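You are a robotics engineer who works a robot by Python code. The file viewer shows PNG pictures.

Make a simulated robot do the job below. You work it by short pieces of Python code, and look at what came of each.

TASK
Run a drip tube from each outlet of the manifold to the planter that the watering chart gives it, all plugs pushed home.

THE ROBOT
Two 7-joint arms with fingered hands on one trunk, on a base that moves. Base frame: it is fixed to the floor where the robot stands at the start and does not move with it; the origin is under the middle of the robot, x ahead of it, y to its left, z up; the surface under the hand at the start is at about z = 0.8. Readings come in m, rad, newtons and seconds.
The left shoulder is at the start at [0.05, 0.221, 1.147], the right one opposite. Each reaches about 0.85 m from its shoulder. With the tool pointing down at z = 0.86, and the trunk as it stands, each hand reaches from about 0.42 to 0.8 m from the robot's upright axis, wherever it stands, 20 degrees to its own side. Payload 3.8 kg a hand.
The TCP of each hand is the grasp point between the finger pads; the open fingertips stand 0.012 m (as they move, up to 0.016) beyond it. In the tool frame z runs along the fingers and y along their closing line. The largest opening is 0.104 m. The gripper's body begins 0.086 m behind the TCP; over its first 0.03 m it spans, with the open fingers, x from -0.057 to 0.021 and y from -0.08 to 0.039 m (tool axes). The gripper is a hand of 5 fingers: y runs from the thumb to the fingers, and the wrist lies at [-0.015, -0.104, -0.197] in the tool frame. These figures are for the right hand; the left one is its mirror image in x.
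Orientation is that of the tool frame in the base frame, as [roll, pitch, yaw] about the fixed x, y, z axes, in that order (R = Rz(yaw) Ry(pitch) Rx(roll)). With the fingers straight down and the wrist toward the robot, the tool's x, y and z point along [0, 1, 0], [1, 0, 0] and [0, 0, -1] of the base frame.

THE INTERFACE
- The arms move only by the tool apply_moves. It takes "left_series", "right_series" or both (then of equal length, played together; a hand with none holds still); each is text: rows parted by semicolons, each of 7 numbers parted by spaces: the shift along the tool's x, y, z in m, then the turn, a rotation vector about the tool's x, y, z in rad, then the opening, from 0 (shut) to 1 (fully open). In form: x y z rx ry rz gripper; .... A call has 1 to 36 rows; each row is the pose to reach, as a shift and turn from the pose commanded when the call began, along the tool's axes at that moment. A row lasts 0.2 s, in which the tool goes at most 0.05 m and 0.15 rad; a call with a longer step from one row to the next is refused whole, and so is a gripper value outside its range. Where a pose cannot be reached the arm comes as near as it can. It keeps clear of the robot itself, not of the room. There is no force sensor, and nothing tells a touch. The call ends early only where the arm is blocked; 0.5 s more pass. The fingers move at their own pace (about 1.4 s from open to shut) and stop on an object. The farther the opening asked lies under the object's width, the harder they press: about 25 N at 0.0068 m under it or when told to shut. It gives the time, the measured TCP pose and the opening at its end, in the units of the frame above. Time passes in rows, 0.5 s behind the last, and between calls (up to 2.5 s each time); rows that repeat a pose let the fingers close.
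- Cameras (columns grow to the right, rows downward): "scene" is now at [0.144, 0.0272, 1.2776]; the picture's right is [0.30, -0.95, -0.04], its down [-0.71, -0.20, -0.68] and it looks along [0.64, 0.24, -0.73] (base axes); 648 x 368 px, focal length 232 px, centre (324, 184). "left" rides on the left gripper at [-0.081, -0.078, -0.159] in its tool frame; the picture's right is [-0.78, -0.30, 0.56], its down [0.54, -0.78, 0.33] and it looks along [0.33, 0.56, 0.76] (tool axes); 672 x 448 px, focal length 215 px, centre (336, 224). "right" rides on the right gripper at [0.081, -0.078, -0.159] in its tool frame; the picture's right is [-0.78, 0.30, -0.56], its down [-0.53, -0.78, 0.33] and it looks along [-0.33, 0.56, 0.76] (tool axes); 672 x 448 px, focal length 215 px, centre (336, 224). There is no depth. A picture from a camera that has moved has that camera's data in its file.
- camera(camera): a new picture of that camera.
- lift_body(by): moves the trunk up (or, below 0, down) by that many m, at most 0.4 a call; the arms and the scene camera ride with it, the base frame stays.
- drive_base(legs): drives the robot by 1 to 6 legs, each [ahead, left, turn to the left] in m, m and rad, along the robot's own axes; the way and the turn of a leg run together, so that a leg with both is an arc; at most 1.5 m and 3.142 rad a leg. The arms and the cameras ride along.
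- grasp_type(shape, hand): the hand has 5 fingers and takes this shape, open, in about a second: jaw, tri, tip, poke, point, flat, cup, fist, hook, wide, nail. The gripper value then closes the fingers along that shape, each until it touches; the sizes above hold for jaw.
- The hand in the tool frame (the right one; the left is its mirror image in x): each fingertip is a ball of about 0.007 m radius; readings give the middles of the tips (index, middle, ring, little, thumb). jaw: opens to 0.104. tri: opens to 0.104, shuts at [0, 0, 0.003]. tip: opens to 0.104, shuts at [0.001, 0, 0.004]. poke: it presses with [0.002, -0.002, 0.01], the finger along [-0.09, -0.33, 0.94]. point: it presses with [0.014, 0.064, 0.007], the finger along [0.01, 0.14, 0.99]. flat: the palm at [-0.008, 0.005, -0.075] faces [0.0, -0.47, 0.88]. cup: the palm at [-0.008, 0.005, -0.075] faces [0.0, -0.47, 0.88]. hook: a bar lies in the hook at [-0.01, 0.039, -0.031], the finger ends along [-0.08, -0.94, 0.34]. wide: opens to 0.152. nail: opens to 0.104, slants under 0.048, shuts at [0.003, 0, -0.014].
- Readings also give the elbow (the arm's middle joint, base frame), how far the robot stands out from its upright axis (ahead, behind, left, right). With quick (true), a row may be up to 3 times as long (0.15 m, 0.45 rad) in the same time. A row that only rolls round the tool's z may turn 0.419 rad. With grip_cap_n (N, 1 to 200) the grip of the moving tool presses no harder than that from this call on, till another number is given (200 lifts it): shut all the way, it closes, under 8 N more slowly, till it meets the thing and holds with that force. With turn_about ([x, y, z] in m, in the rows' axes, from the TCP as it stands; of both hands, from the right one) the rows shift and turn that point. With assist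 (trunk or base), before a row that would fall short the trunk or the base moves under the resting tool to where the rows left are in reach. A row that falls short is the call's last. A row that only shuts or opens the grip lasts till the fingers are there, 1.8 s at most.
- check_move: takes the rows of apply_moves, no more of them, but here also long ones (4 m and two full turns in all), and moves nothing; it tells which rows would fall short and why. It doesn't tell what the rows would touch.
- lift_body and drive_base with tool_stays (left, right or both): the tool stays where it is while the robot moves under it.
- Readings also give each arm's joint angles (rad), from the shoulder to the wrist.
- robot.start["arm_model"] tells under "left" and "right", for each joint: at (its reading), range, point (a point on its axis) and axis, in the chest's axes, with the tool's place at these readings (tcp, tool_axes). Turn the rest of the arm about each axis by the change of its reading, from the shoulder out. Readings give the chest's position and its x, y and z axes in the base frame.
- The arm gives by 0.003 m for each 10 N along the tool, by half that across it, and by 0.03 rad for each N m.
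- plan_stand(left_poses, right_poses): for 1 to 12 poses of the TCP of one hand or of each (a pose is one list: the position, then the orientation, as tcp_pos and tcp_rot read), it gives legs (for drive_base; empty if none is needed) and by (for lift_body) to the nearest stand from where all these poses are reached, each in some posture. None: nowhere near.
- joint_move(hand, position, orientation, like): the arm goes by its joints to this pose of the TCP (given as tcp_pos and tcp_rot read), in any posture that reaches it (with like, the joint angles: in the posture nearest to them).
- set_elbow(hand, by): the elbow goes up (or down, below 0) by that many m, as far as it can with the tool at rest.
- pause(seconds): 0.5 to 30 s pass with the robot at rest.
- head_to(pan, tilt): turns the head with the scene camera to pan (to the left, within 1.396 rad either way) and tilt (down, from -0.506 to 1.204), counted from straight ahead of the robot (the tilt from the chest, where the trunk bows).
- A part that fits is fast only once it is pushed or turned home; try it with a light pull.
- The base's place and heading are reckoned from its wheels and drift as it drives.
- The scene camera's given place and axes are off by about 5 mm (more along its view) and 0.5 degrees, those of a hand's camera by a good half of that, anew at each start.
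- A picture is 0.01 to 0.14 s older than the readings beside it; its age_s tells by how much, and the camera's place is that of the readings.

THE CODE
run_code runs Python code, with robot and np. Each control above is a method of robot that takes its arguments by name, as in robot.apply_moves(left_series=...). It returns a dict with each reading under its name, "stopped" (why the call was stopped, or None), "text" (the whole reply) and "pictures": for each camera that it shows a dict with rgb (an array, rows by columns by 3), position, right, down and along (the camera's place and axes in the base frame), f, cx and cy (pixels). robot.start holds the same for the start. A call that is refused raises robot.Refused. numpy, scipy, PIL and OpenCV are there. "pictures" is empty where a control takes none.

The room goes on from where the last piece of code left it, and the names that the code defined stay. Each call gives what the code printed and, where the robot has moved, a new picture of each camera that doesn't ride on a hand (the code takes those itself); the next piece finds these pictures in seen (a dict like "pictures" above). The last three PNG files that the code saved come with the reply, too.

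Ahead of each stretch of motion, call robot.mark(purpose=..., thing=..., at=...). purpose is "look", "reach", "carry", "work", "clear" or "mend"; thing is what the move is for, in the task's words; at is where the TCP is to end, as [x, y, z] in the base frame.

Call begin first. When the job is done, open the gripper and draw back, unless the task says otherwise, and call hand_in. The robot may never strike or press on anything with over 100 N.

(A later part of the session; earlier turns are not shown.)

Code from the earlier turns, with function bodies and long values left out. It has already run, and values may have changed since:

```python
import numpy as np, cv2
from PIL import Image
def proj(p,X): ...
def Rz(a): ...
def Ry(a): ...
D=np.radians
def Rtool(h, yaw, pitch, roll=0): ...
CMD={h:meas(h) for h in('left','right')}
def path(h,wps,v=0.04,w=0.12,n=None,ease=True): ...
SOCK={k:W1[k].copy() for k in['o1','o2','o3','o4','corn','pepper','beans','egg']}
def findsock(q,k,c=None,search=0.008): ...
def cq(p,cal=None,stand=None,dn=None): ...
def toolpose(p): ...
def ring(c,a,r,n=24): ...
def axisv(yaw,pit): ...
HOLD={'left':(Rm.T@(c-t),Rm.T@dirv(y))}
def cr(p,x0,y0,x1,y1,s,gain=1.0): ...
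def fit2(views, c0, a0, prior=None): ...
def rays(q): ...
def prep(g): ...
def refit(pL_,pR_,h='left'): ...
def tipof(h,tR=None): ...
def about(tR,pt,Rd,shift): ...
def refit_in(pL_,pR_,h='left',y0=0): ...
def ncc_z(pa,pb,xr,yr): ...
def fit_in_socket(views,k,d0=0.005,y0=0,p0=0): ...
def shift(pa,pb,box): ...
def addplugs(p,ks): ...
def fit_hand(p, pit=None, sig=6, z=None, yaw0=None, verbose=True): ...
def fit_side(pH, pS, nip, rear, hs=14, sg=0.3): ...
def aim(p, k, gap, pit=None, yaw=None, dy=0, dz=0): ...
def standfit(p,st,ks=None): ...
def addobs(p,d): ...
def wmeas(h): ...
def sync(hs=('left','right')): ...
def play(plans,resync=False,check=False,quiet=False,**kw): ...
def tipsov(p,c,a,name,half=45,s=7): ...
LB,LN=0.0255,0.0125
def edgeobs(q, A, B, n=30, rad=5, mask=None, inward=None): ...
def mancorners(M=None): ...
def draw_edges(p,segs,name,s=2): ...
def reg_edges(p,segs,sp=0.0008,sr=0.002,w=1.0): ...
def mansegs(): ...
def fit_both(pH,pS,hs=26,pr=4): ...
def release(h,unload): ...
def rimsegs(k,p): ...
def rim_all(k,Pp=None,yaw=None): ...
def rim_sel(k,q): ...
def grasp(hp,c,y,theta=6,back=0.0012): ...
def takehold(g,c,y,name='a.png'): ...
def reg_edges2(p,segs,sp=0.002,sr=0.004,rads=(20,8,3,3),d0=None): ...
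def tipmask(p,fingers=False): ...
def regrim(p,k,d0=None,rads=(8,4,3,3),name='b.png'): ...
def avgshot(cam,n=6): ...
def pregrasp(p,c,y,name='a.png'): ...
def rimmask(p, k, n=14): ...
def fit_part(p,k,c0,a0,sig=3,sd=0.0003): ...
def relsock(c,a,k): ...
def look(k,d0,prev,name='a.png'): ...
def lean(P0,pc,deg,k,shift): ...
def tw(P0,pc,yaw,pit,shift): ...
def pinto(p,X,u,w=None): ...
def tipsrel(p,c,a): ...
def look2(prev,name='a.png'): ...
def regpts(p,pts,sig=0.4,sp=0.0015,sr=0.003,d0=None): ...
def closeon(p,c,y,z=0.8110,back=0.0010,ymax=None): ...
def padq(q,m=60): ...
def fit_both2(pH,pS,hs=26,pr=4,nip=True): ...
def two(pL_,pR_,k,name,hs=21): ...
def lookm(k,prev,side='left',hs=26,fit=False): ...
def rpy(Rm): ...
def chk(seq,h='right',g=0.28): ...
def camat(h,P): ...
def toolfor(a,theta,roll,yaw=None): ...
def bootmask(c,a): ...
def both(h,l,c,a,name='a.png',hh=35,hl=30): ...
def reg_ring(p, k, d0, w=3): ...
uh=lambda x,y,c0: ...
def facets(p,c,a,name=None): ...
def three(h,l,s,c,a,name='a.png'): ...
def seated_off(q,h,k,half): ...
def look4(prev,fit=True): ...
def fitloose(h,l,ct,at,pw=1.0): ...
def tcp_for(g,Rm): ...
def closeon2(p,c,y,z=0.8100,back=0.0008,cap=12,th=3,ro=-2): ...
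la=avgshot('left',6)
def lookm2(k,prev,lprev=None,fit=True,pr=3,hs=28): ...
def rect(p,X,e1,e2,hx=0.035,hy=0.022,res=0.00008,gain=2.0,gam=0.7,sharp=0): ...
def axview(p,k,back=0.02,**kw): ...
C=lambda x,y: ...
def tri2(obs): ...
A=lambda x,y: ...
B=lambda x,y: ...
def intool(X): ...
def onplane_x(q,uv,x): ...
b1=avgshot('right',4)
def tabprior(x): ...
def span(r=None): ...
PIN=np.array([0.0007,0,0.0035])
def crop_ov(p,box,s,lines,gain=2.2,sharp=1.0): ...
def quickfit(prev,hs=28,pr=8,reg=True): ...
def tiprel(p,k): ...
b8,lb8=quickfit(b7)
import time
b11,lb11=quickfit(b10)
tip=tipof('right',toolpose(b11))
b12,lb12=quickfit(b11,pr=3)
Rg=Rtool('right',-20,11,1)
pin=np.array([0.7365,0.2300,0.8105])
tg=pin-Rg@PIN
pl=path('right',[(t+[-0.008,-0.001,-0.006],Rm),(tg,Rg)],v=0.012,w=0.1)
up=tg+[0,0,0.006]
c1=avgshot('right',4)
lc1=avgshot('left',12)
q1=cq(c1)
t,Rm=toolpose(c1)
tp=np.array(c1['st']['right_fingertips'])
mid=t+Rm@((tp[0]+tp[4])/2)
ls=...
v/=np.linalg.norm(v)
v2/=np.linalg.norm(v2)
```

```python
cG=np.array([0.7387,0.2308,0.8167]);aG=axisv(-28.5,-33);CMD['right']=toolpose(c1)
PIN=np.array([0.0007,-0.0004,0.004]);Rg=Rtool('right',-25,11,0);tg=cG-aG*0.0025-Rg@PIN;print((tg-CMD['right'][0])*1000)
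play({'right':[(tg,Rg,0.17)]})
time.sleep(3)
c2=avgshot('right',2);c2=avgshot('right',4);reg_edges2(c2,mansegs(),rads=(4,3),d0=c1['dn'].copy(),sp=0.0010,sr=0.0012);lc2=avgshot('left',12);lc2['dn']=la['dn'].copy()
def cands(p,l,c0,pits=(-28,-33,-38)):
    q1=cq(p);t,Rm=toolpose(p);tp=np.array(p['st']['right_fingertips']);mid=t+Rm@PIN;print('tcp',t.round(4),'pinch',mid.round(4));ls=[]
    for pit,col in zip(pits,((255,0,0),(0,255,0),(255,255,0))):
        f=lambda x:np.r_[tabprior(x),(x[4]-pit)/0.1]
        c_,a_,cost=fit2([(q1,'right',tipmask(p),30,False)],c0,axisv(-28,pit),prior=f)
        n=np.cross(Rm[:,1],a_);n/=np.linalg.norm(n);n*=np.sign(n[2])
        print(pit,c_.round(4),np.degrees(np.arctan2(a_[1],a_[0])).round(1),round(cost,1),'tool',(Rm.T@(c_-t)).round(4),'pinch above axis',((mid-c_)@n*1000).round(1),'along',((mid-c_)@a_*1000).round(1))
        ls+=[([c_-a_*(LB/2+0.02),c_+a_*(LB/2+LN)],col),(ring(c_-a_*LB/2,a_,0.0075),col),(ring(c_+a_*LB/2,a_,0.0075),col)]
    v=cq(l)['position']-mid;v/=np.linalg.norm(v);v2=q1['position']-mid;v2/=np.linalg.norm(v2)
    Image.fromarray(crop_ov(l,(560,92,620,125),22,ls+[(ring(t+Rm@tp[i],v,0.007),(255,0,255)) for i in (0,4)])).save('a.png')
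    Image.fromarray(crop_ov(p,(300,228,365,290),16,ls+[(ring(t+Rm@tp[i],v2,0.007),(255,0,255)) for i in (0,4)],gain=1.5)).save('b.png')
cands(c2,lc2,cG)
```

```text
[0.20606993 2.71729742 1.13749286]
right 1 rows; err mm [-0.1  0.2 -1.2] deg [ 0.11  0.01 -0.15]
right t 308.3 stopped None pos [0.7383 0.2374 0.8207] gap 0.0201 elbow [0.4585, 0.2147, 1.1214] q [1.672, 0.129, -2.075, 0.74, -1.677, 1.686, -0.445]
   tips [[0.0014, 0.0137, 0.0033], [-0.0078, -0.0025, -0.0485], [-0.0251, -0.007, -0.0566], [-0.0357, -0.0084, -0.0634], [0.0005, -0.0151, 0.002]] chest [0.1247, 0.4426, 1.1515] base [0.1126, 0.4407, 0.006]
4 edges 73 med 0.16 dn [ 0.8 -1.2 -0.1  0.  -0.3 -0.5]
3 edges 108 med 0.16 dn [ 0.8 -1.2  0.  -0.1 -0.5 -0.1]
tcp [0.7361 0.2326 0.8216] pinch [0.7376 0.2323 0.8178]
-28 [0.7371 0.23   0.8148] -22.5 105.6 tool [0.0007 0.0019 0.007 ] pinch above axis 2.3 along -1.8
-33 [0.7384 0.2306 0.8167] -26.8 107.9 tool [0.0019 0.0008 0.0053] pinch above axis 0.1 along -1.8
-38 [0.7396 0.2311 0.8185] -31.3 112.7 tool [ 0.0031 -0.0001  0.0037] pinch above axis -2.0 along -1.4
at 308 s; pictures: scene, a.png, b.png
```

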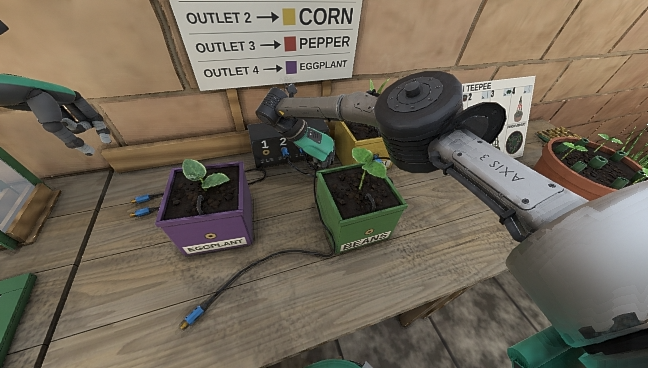

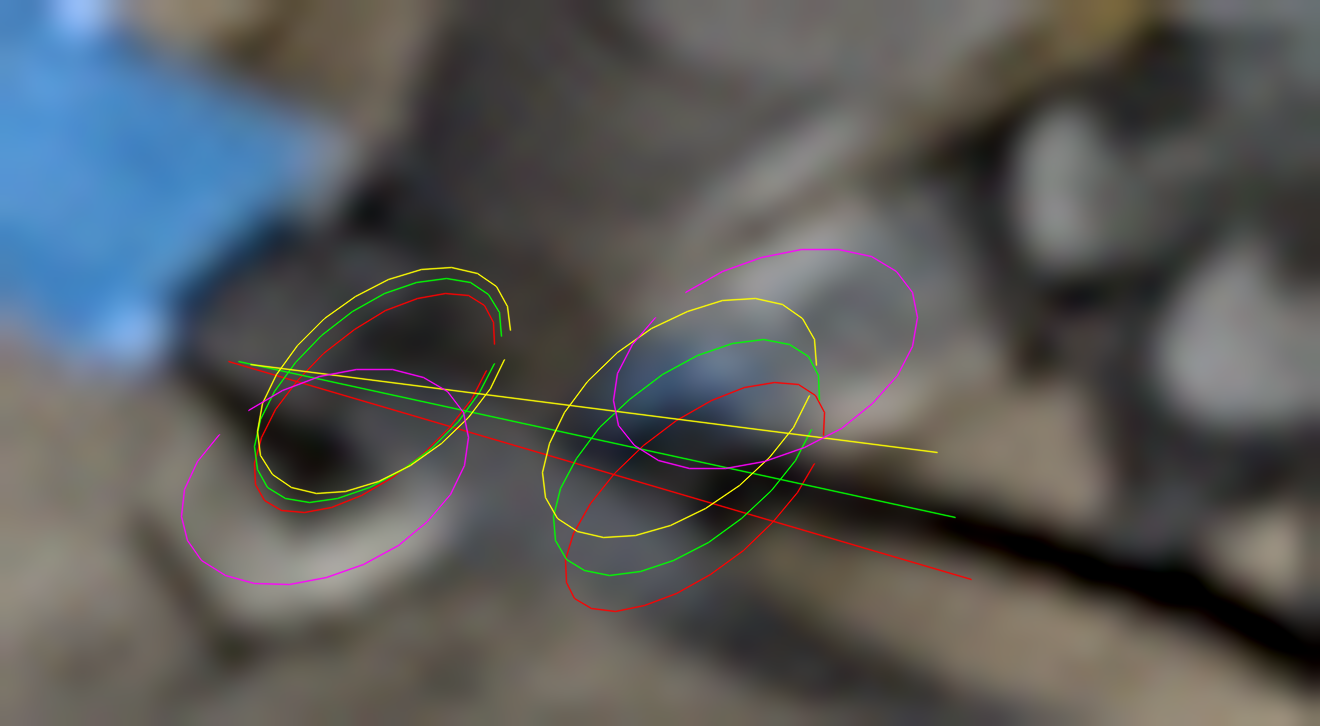

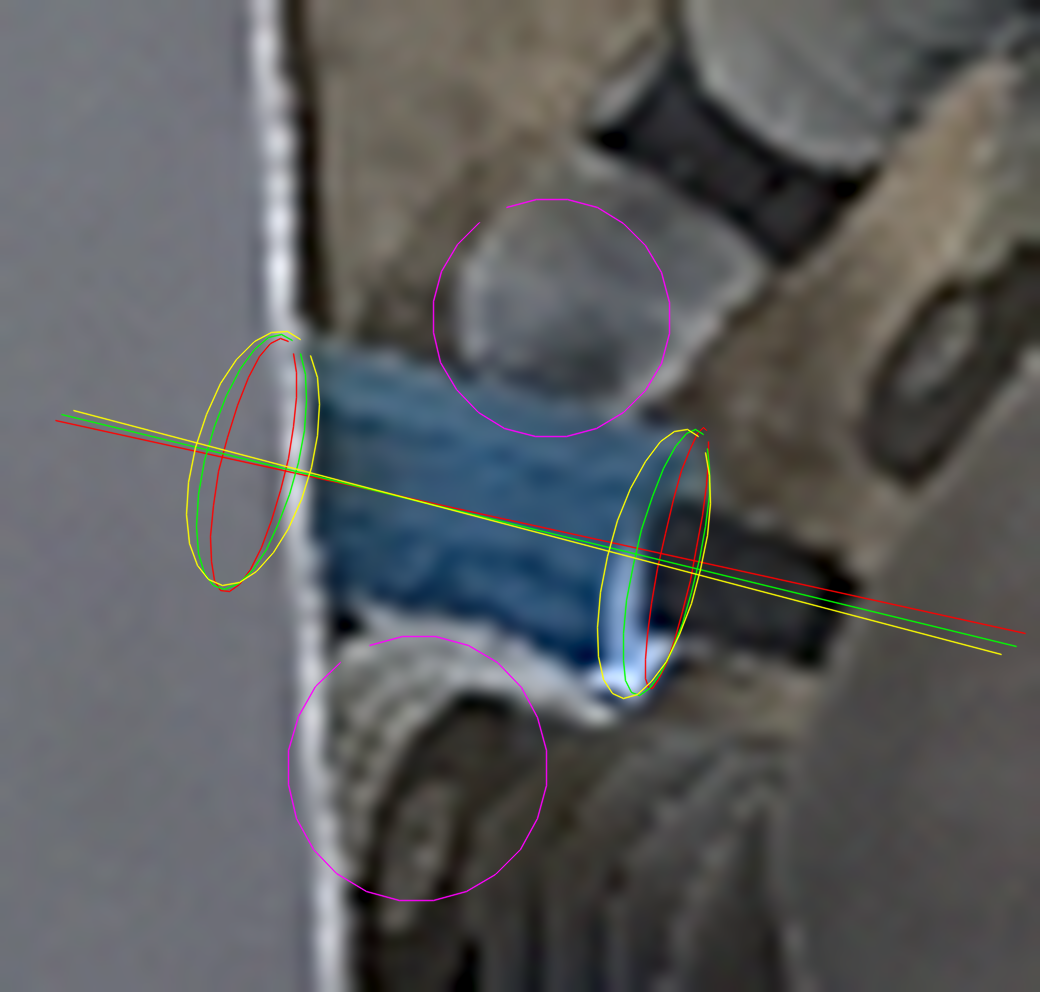

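```python
t,Rm=CMD['right']
play({'right':[(t,Rm,0.0)]},grip_cap_n=2.5)
time.sleep(3)
c3=avgshot('right',2);c3=avgshot('right',4);c3['dn']=c2['dn'].copy();lc3=avgshot('left',12);lc3['dn']=la['dn'].copy()
print(span());cands(c3,lc3,cG)
Image.fromarray(np.hstack([cr(x,295,228,360,288,10,1.7) for x in (c2,c3)])).save('c.png')
```

```text
right 1 rows; err mm [-0.1 -0.2 -1.1] deg [ 0.11  0.01 -0.15]
right t 309.2 stopped None pos [0.7383 0.237  0.8208] gap 0.0139 elbow [0.4585, 0.2147, 1.1214] q [1.674, 0.129, -2.075, 0.742, -1.679, 1.684, -0.445]
   tips [[0.0006, 0.0134, 0.0036], [-0.0078, -0.004, -0.0527], [-0.0256, -0.0057, -0.061], [-0.0361, -0.0069, -0.0659], [-0.0001, -0.0136, 0.0036]] chest [0.1245, 0.4422, 1.1515] base [0.1126, 0.4406, 0.006]
0.027
tcp [0.7361 0.2322 0.8217] pinch [0.7376 0.232  0.8179]
-28 [0.7375 0.2293 0.8148] -25.5 109.6 tool [0.0011 0.0021 0.0072] pinch above axis 2.2 along -2.3
-33 [0.7386 0.2299 0.8167] -29.0 111.3 tool [0.0023 0.0011 0.0055] pinch above axis -0.1 along -2.2
-38 [0.7397 0.2304 0.8185] -33.7 112.7 tool [0.0034 0.0001 0.0038] pinch above axis -2.1 along -1.7
at 309 s; pictures: scene, a.png, b.png, c.png
```

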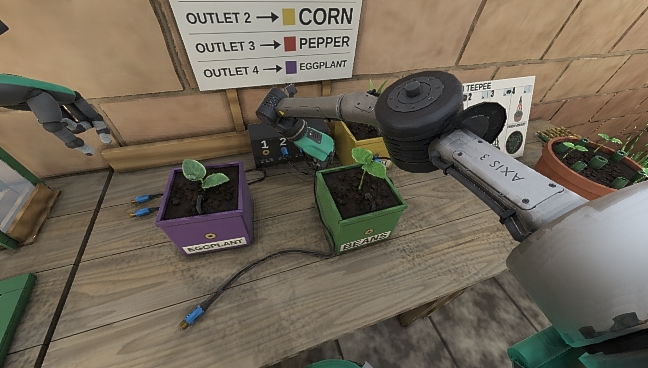

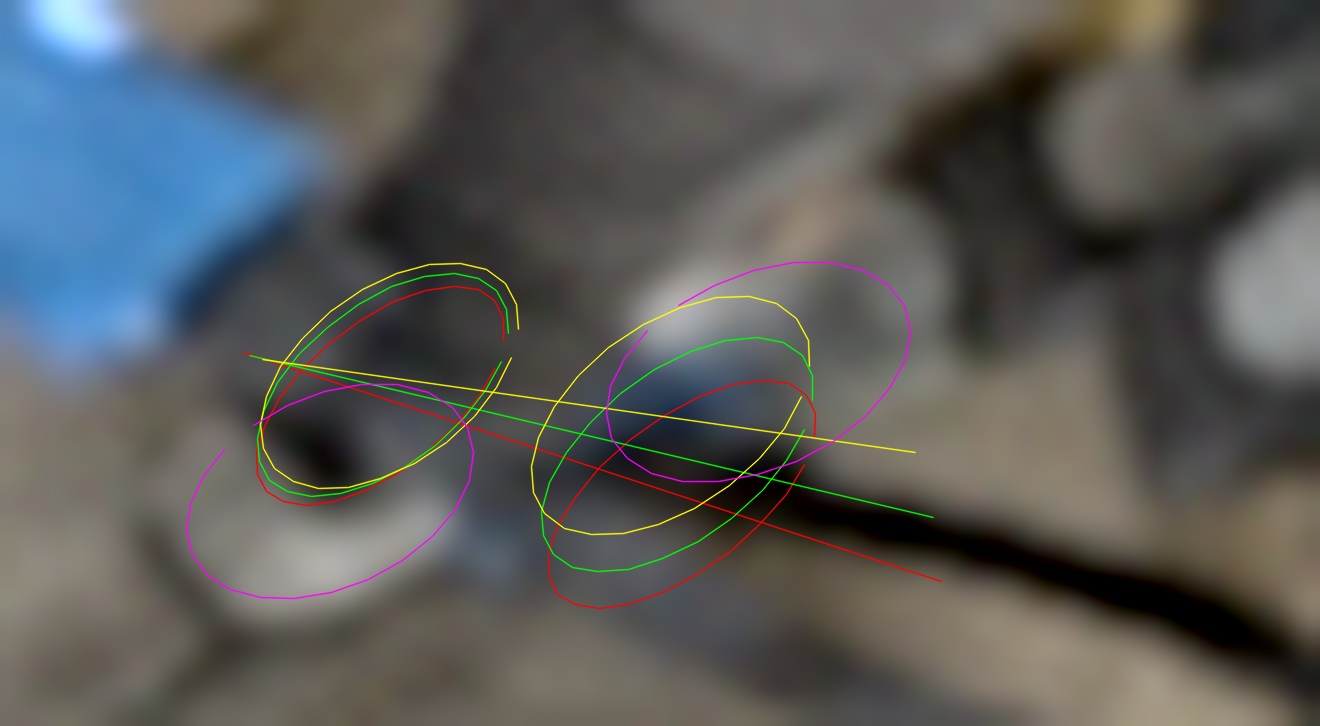

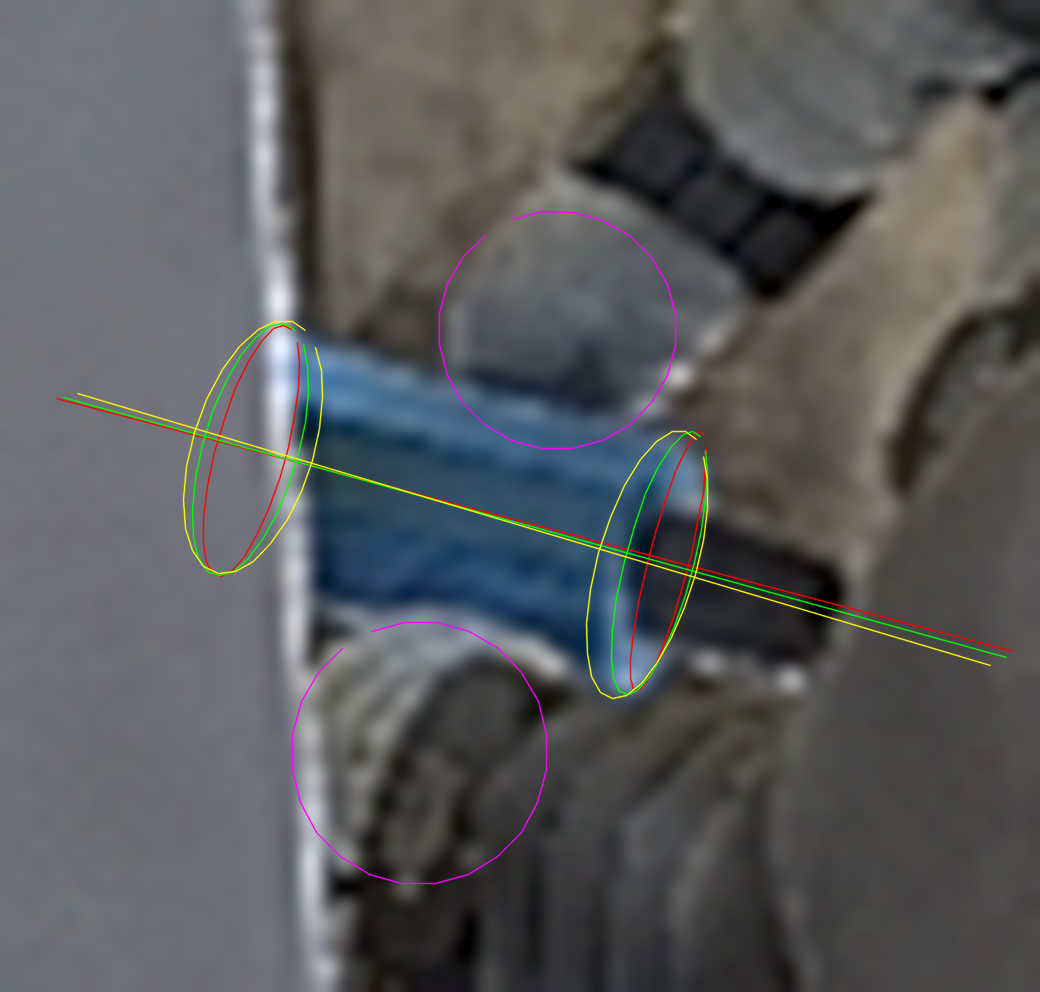

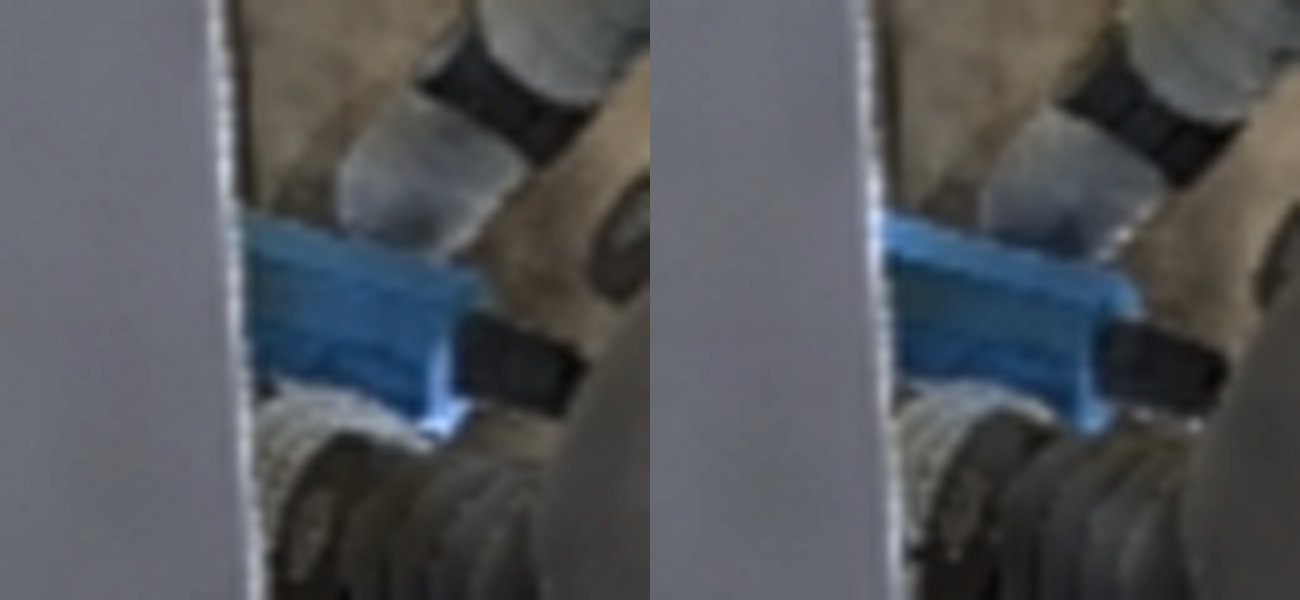

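```python
t,Rm=CMD['right']
Rg=Rtool('right',0,24,2);pin=np.array([0.7405,0.2265,0.8555]);tg=pin-Rg@PIN
robot.mark(purpose='carry',thing='drip tube plug to outlet 4',at=tg.tolist())
play({'right':path('right',[(t+[-0.001,0,0.012],Rm),(tg,Rg)],v=0.014,w=0.11)},check=True)
time.sleep(3.5)
c4=avgshot('right',2);c4=avgshot('right',4);reg_edges2(c4,mansegs(),rads=(8,4,3),d0=b8['dn'].copy(),sp=0.0012,sr=0.0015);lc4=avgshot('left',10);lc4['dn']=la['dn'].copy();print('span',span())
t,Rm=toolpose(c4);a0=axisv(-2,-10);HOLD['right']=(PIN+Rm.T@a0*0.002,Rm.T@a0)
fit_both2(c4,lc4,hs=28,pr=20);two(c4,lc4,'o4','a.png',hs=30)
Image.fromarray(np.hstack([cr(x,295,228,360,288,10,1.7) for x in (c3,c4)])).save('c.png')
Image.fromarray(np.hstack([axview(lc4,'o4',back=0.02,sharp=1.2),axview(c4,'o4',back=0.02,gain=1.5)])).save('b.png')
```

```text
right 8 rows; err mm [-0.8 -0.4  0.1] deg [ 0.49  0.03 -0.29]
right t 311.1 stopped None pos [0.7404 0.2307 0.859 ] gap 0.0144 elbow [0.4399, 0.1173, 1.1827] q [1.899, 0.45, -2.164, 1.443, -1.979, 1.438, -0.319]
   tips [[0.0006, 0.0134, 0.0036], [-0.0078, -0.0045, -0.0517], [-0.0251, -0.0061, -0.0599], [-0.0361, -0.0069, -0.0659], [0.0002, -0.014, 0.002]] chest [0.1244, 0.442, 1.1515] base [0.1126, 0.4406, 0.006]
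8 edges 145 med 0.24 dn [-0.1  0.4  0.5 -0.  -0.1  0.3]
4 edges 139 med 0.17 dn [ 0.1  0.6  0.2  0.  -0.   0.4]
3 edges 142 med 0.19 dn [ 0.1  0.6  0.2 -0.   0.   0.5]
span 0.0274
hold [0.0026 0.0012 0.0062] [0.817 0.179 0.548] cost 79.8
tip rel socket mm: along -9.7 left -5.9 up -6.1 yaw -10.3 pitch -10.0
left perp [-0.    -0.587  0.809]
right perp [-0.    -0.929  0.371]
at 311 s; pictures: scene, a.png, c.png, b.png
```

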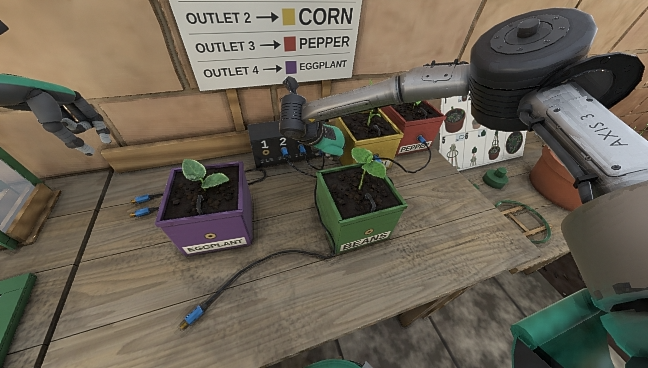

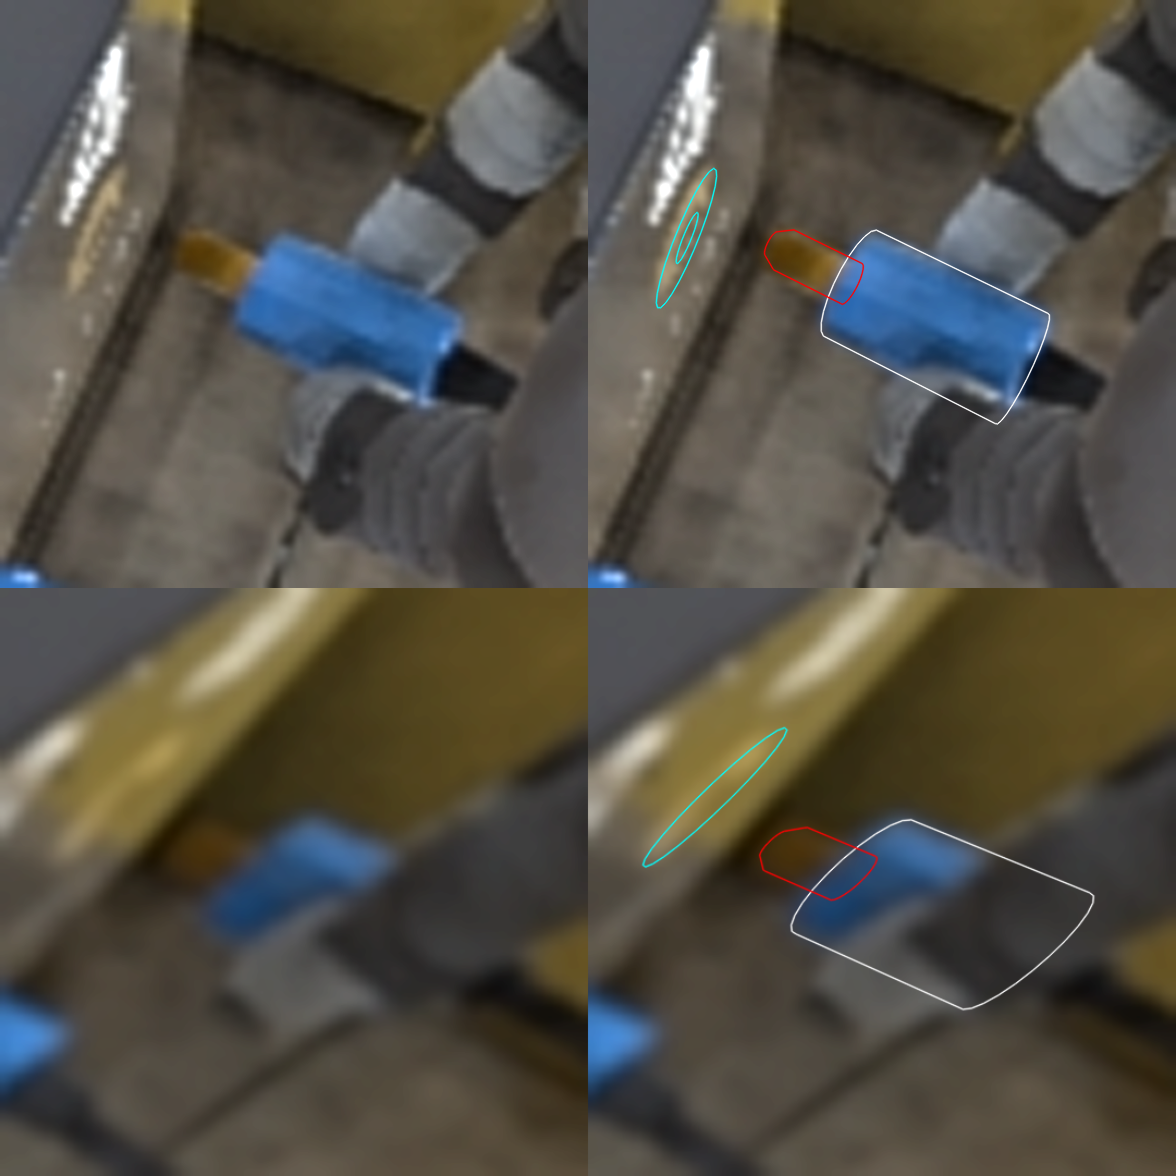

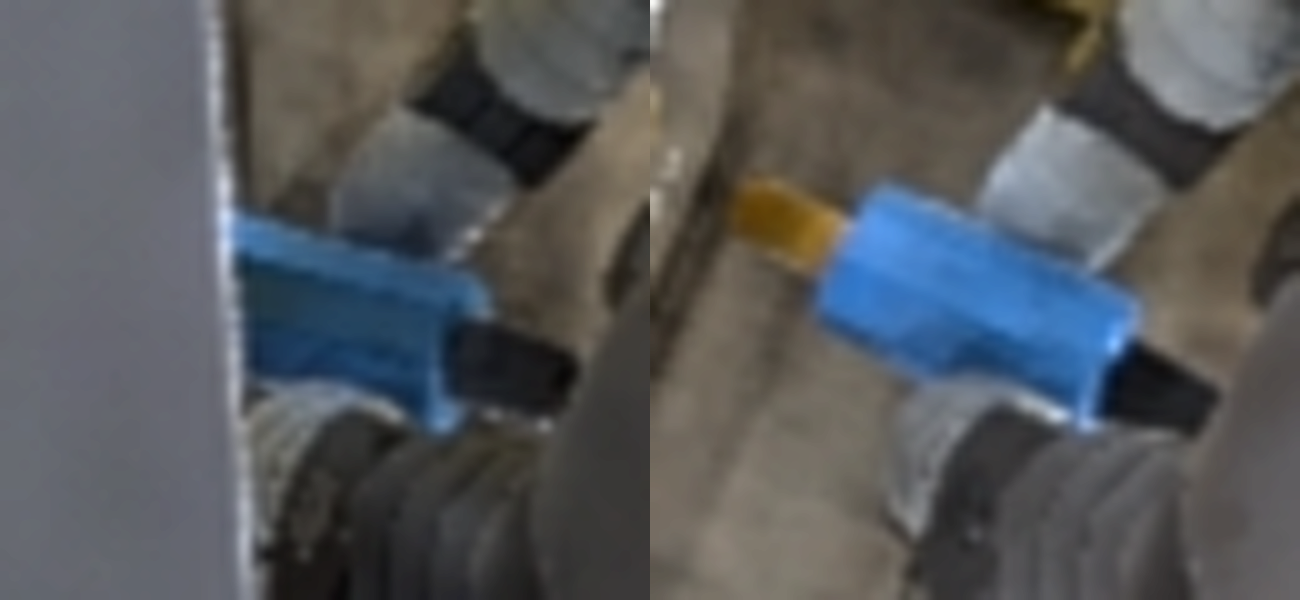

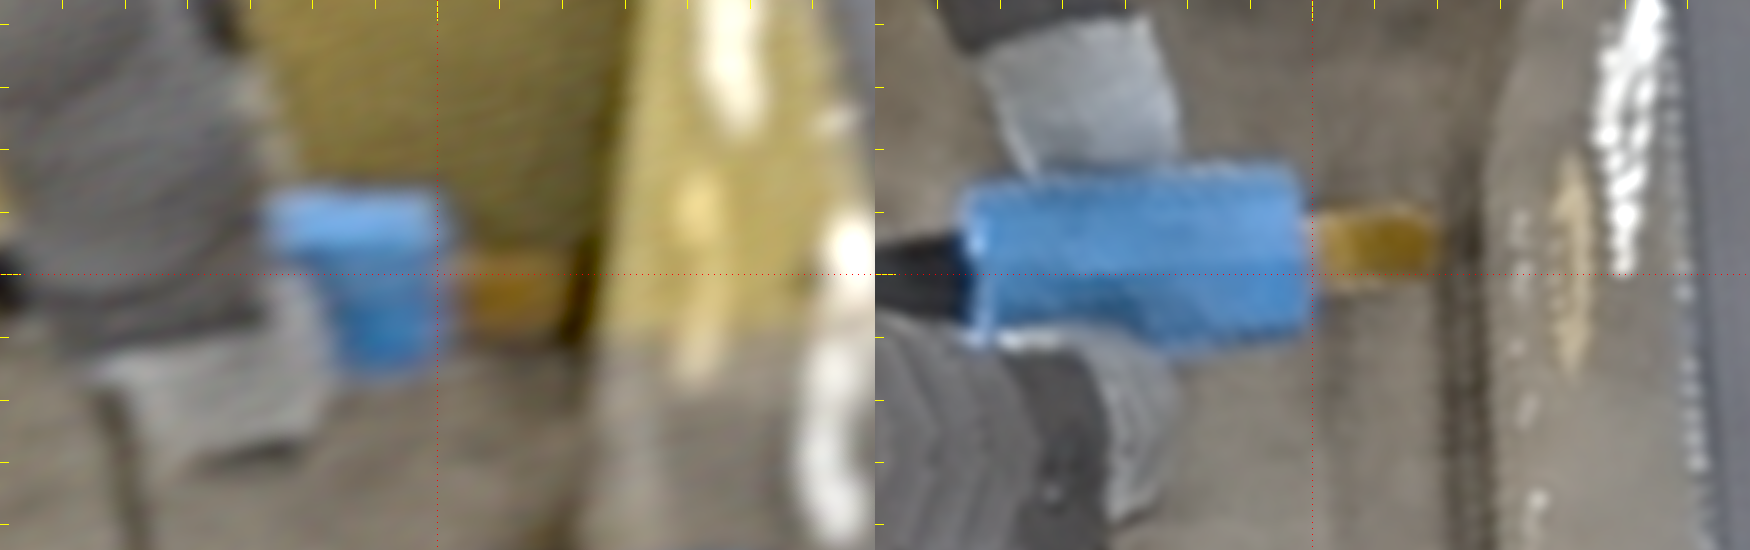

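```python
t,Rm=toolpose(c4);CMD['right']=(t,Rm);tip=tipof('right',(t,Rm))
T=about((t,Rm),tip,Rz(D(9))@Ry(-D(7)),np.array([0.0065,0.0038,0.0042]));print((T[0]-t)*1000)
play({'right':path('right',[T],n=3)},check=True)
time.sleep(3.5)
def look5(prev,k='o4',pr=10,back=0.012):
    p=avgshot('right',2);p=avgshot('right',5);reg_edges2(p,mansegs(),rads=(6,4,3),d0=prev['dn'].copy(),sp=0.0012,sr=0.0015);l=avgshot('left',16);l['dn']=la['dn'].copy()
    fit_both2(p,l,hs=28,pr=pr);print('fit',tiprel(p,k).round(1),'span',round(span(),4),'tcp',toolpose(p)[0].round(4))
    Image.fromarray(np.hstack([cr(x,295,228,360,288,10,1.7) for x in (prev,p)])).save('c.png')
    Image.fromarray(np.vstack([axview(l,k,back=back,sharp=1.2,hx=0.028,hy=0.014,res=0.00005),axview(p,k,back=back,gain=1.5,hx=0.028,hy=0.014,res=0.00005)])).save('b.png');return p,l
c5,lc5=look5(c4)
```

```text
[ 5.12452386 -0.9965325   0.55652756]
right 3 rows; err mm [ 0.5 -1.   0.1] deg [ 0.06  0.32 -0.09]
right t 312.3 stopped None pos [0.7477 0.2295 0.8588] gap 0.0129 elbow [0.4286, 0.0925, 1.1841] q [1.934, 0.546, -2.203, 1.6, -2.173, 1.328, -0.271]
   tips [[0.0011, 0.012, 0.0047], [-0.0078, -0.0045, -0.0517], [-0.0251, -0.0061, -0.0599], [-0.0361, -0.0069, -0.0659], [0.0002, -0.0125, 0.0019]] chest [0.126, 0.4414, 1.1489] base [0.1127, 0.4406, 0.006]
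6 edges 154 med 0.24 dn [-0.3 -1.1  2.8  1.4 -0.  -0.7]
4 edges 148 med 0.23 dn [-0.2 -1.   2.7  1.6 -0.  -0.3]
3 edges 143 med 0.21 dn [-0.2 -1.   2.6  1.4  0.  -0.2]
hold [0.0023 0.0036 0.0065] [0.807 0.283 0.518] cost 170.9
fit [-0.7 -7.5 -2.8 -7.5 -2.3] span 0.0245 tcp [0.7466 0.2251 0.8579]
left perp [-0.    -0.587  0.809]
right perp [-0.    -0.933  0.359]
at 316 s; pictures: scene, c.png, b.png
```

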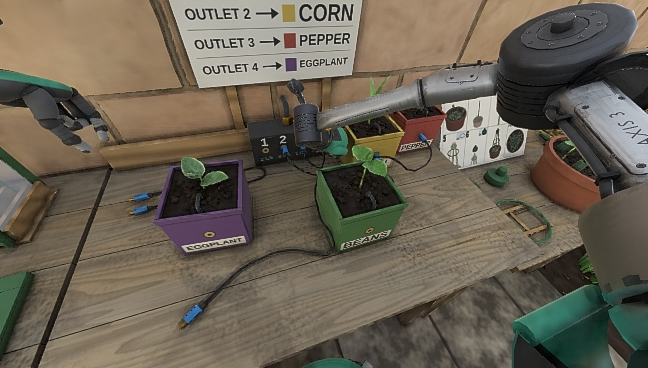

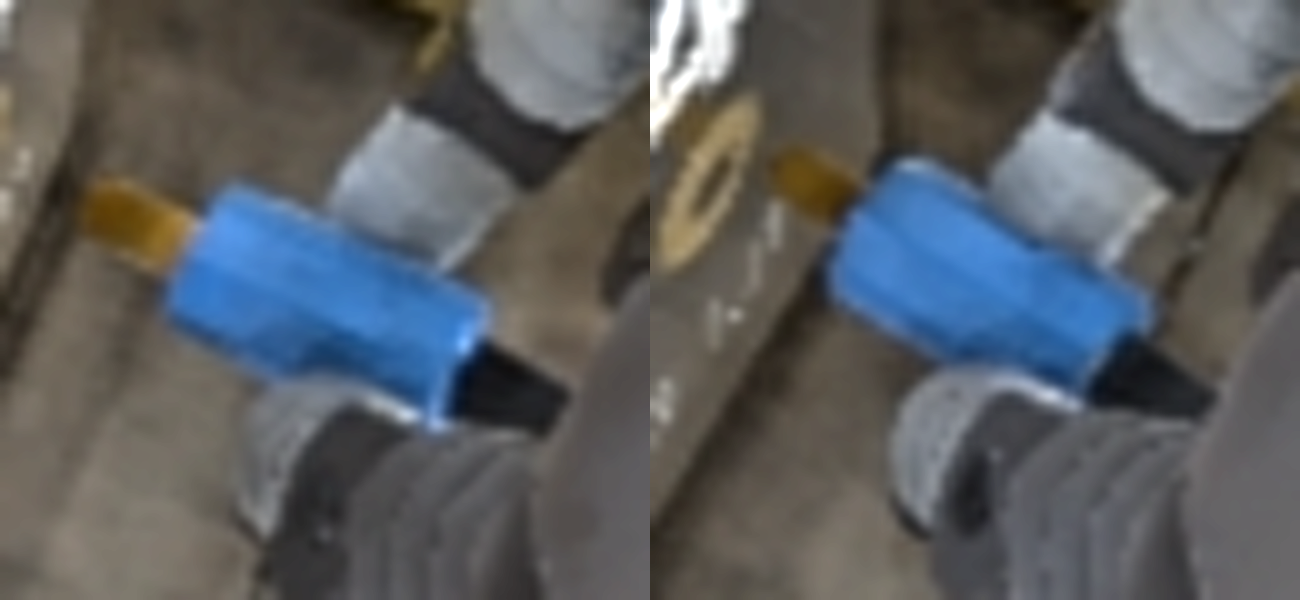

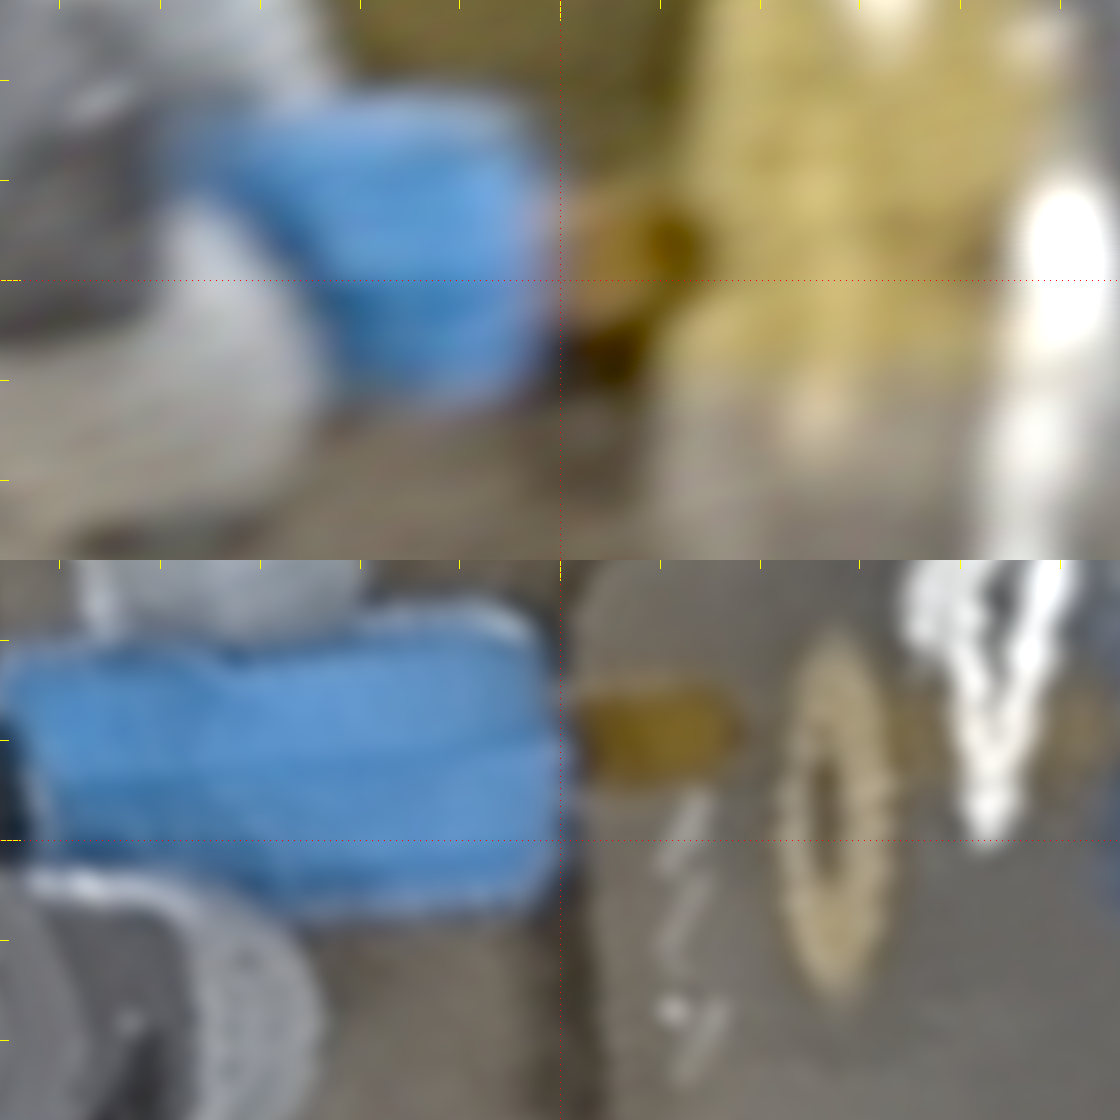

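```python
def regL(l,half=16):
    for i in range(2):
        pp=[seated_off(cq(l),'left',k,half) for k in ('o2','o3')];regpts(l,[(a_,b_) for a_,b_,c_ in pp],sig=0.3,d0=l['dn'].copy())
c6=avgshot('right',6);lc6=avgshot('left',24);lc6['dn']=la['dn'].copy();print(lc6['position'],la['position']);regL(lc6)
reg_edges2(c6,mansegs(),rads=(6,4,3),d0=c4['dn'].copy(),sp=0.0012,sr=0.0015);draw_edges(c6,mansegs(),'a.png')
o=findsock(cq(c6),'o4');print(o,proj(cq(c6),SOCK['o4']))
print([seated_off(cq(c6),'right',k,45)[2] for k in ('o2','o3')])
regpts(c6,[(SOCK['o4'],o[0])],sig=0.15,d0=c6['dn'].copy())
fit_both2(c6,lc6,hs=28,pr=10);print('fit',tiprel(c6,'o4').round(1),toolpose(c6)[0].round(4))
k='o4';Image.fromarray(np.vstack([axview(lc6,k,back=0.012,sharp=1.2,hx=0.028,hy=0.014,res=0.00005),axview(c6,k,back=0.012,gain=1.5,hx=0.028,hy=0.014,res=0.00005)])).save('b.png')
two(c6,lc6,'o4','c.png',hs=30)
```

```text
[0.6808 0.6672 1.1742] [0.6808 0.6672 1.1742]
dn [ 1.6  0.3  0.6  2.  -5.7  1.9] [-0.2   0.22  0.16 -0.21]
dn [ 1.3  0.5  0.4  2.2 -5.4  1.7] [-0.17  0.21  0.14 -0.2 ]
6 edges 154 med 0.25 dn [-0.4 -1.2  2.9  1.4 -0.1 -0.8]
4 edges 149 med 0.22 dn [-0.4 -1.   2.8  2.  -0.1 -0.3]
3 edges 142 med 0.19 dn [-0.3 -1.   2.7  1.6 -0.1 -0.3]
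(array([300.97165571, 246.47706686]), 0.9049441814422607, array([[[50, 49, 46],
        [49, 48, 45],
        [48, 47, 44],
        ...,
        [63, 57, 44],
        [64, 58, 43],
        [64, 58, 43]],

       [[50, 49, 46],
        [49, 48, 45],
        [49, 48, 45],
        ...,
        [62, 57, 44],
        [63, 57, 44],
        [64, 58, 43]],

       [[50, 49, 46],
        [50, 49, 45],
        [49, 48, 45],
        ...,
        [61, 56, 45],
        [62, 57, 44],
        [63, 58, 43]],

       ...,

       [[58, 54, 49],
        [58, 54, 49],
        [58, 54, 49],
        ...,
        [48, 44, 39],
        [48, 44, 39],
        [49, 44, 39]],

       [[57, 53, 48],
        [58, 54, 49],
        [58, 54, 49],
        ...,
        [48, 44, 39],
        [48, 44, 39],
        [49, 44, 39]],

       [[57, 53, 48],
        [58, 54, 49],
        [58, 54, 49],
        ...,
        [48, 44, 39],
        [48, 44, 39],
        [49, 44, 39]]], shape=(177, 177, 3), dtype=uint8), array([0.77809065, 0.22778282, 0.8607022 ])) [301.91844633 248.25261004]
[array([ 2.45, -0.54]), array([ 1.39, -1.69])]
dn [ 0.4  0.4  2.7  0.5  0.5 -0.5] [0.01 0.01]
hold [0.0034 0.0029 0.0054] [0.819 0.282 0.5  ] cost 177.1
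fit [-1.8 -6.  -1.6 -7.5 -1.1] [0.7452 0.2259 0.8571]
left perp [-0.    -0.587  0.81 ]
right perp [-0.    -0.932  0.363]
tip rel socket mm: along -1.8 left -6.0 up -1.6 yaw -7.5 pitch -1.1
at 320 s; pictures: a.png, b.png, c.png
```

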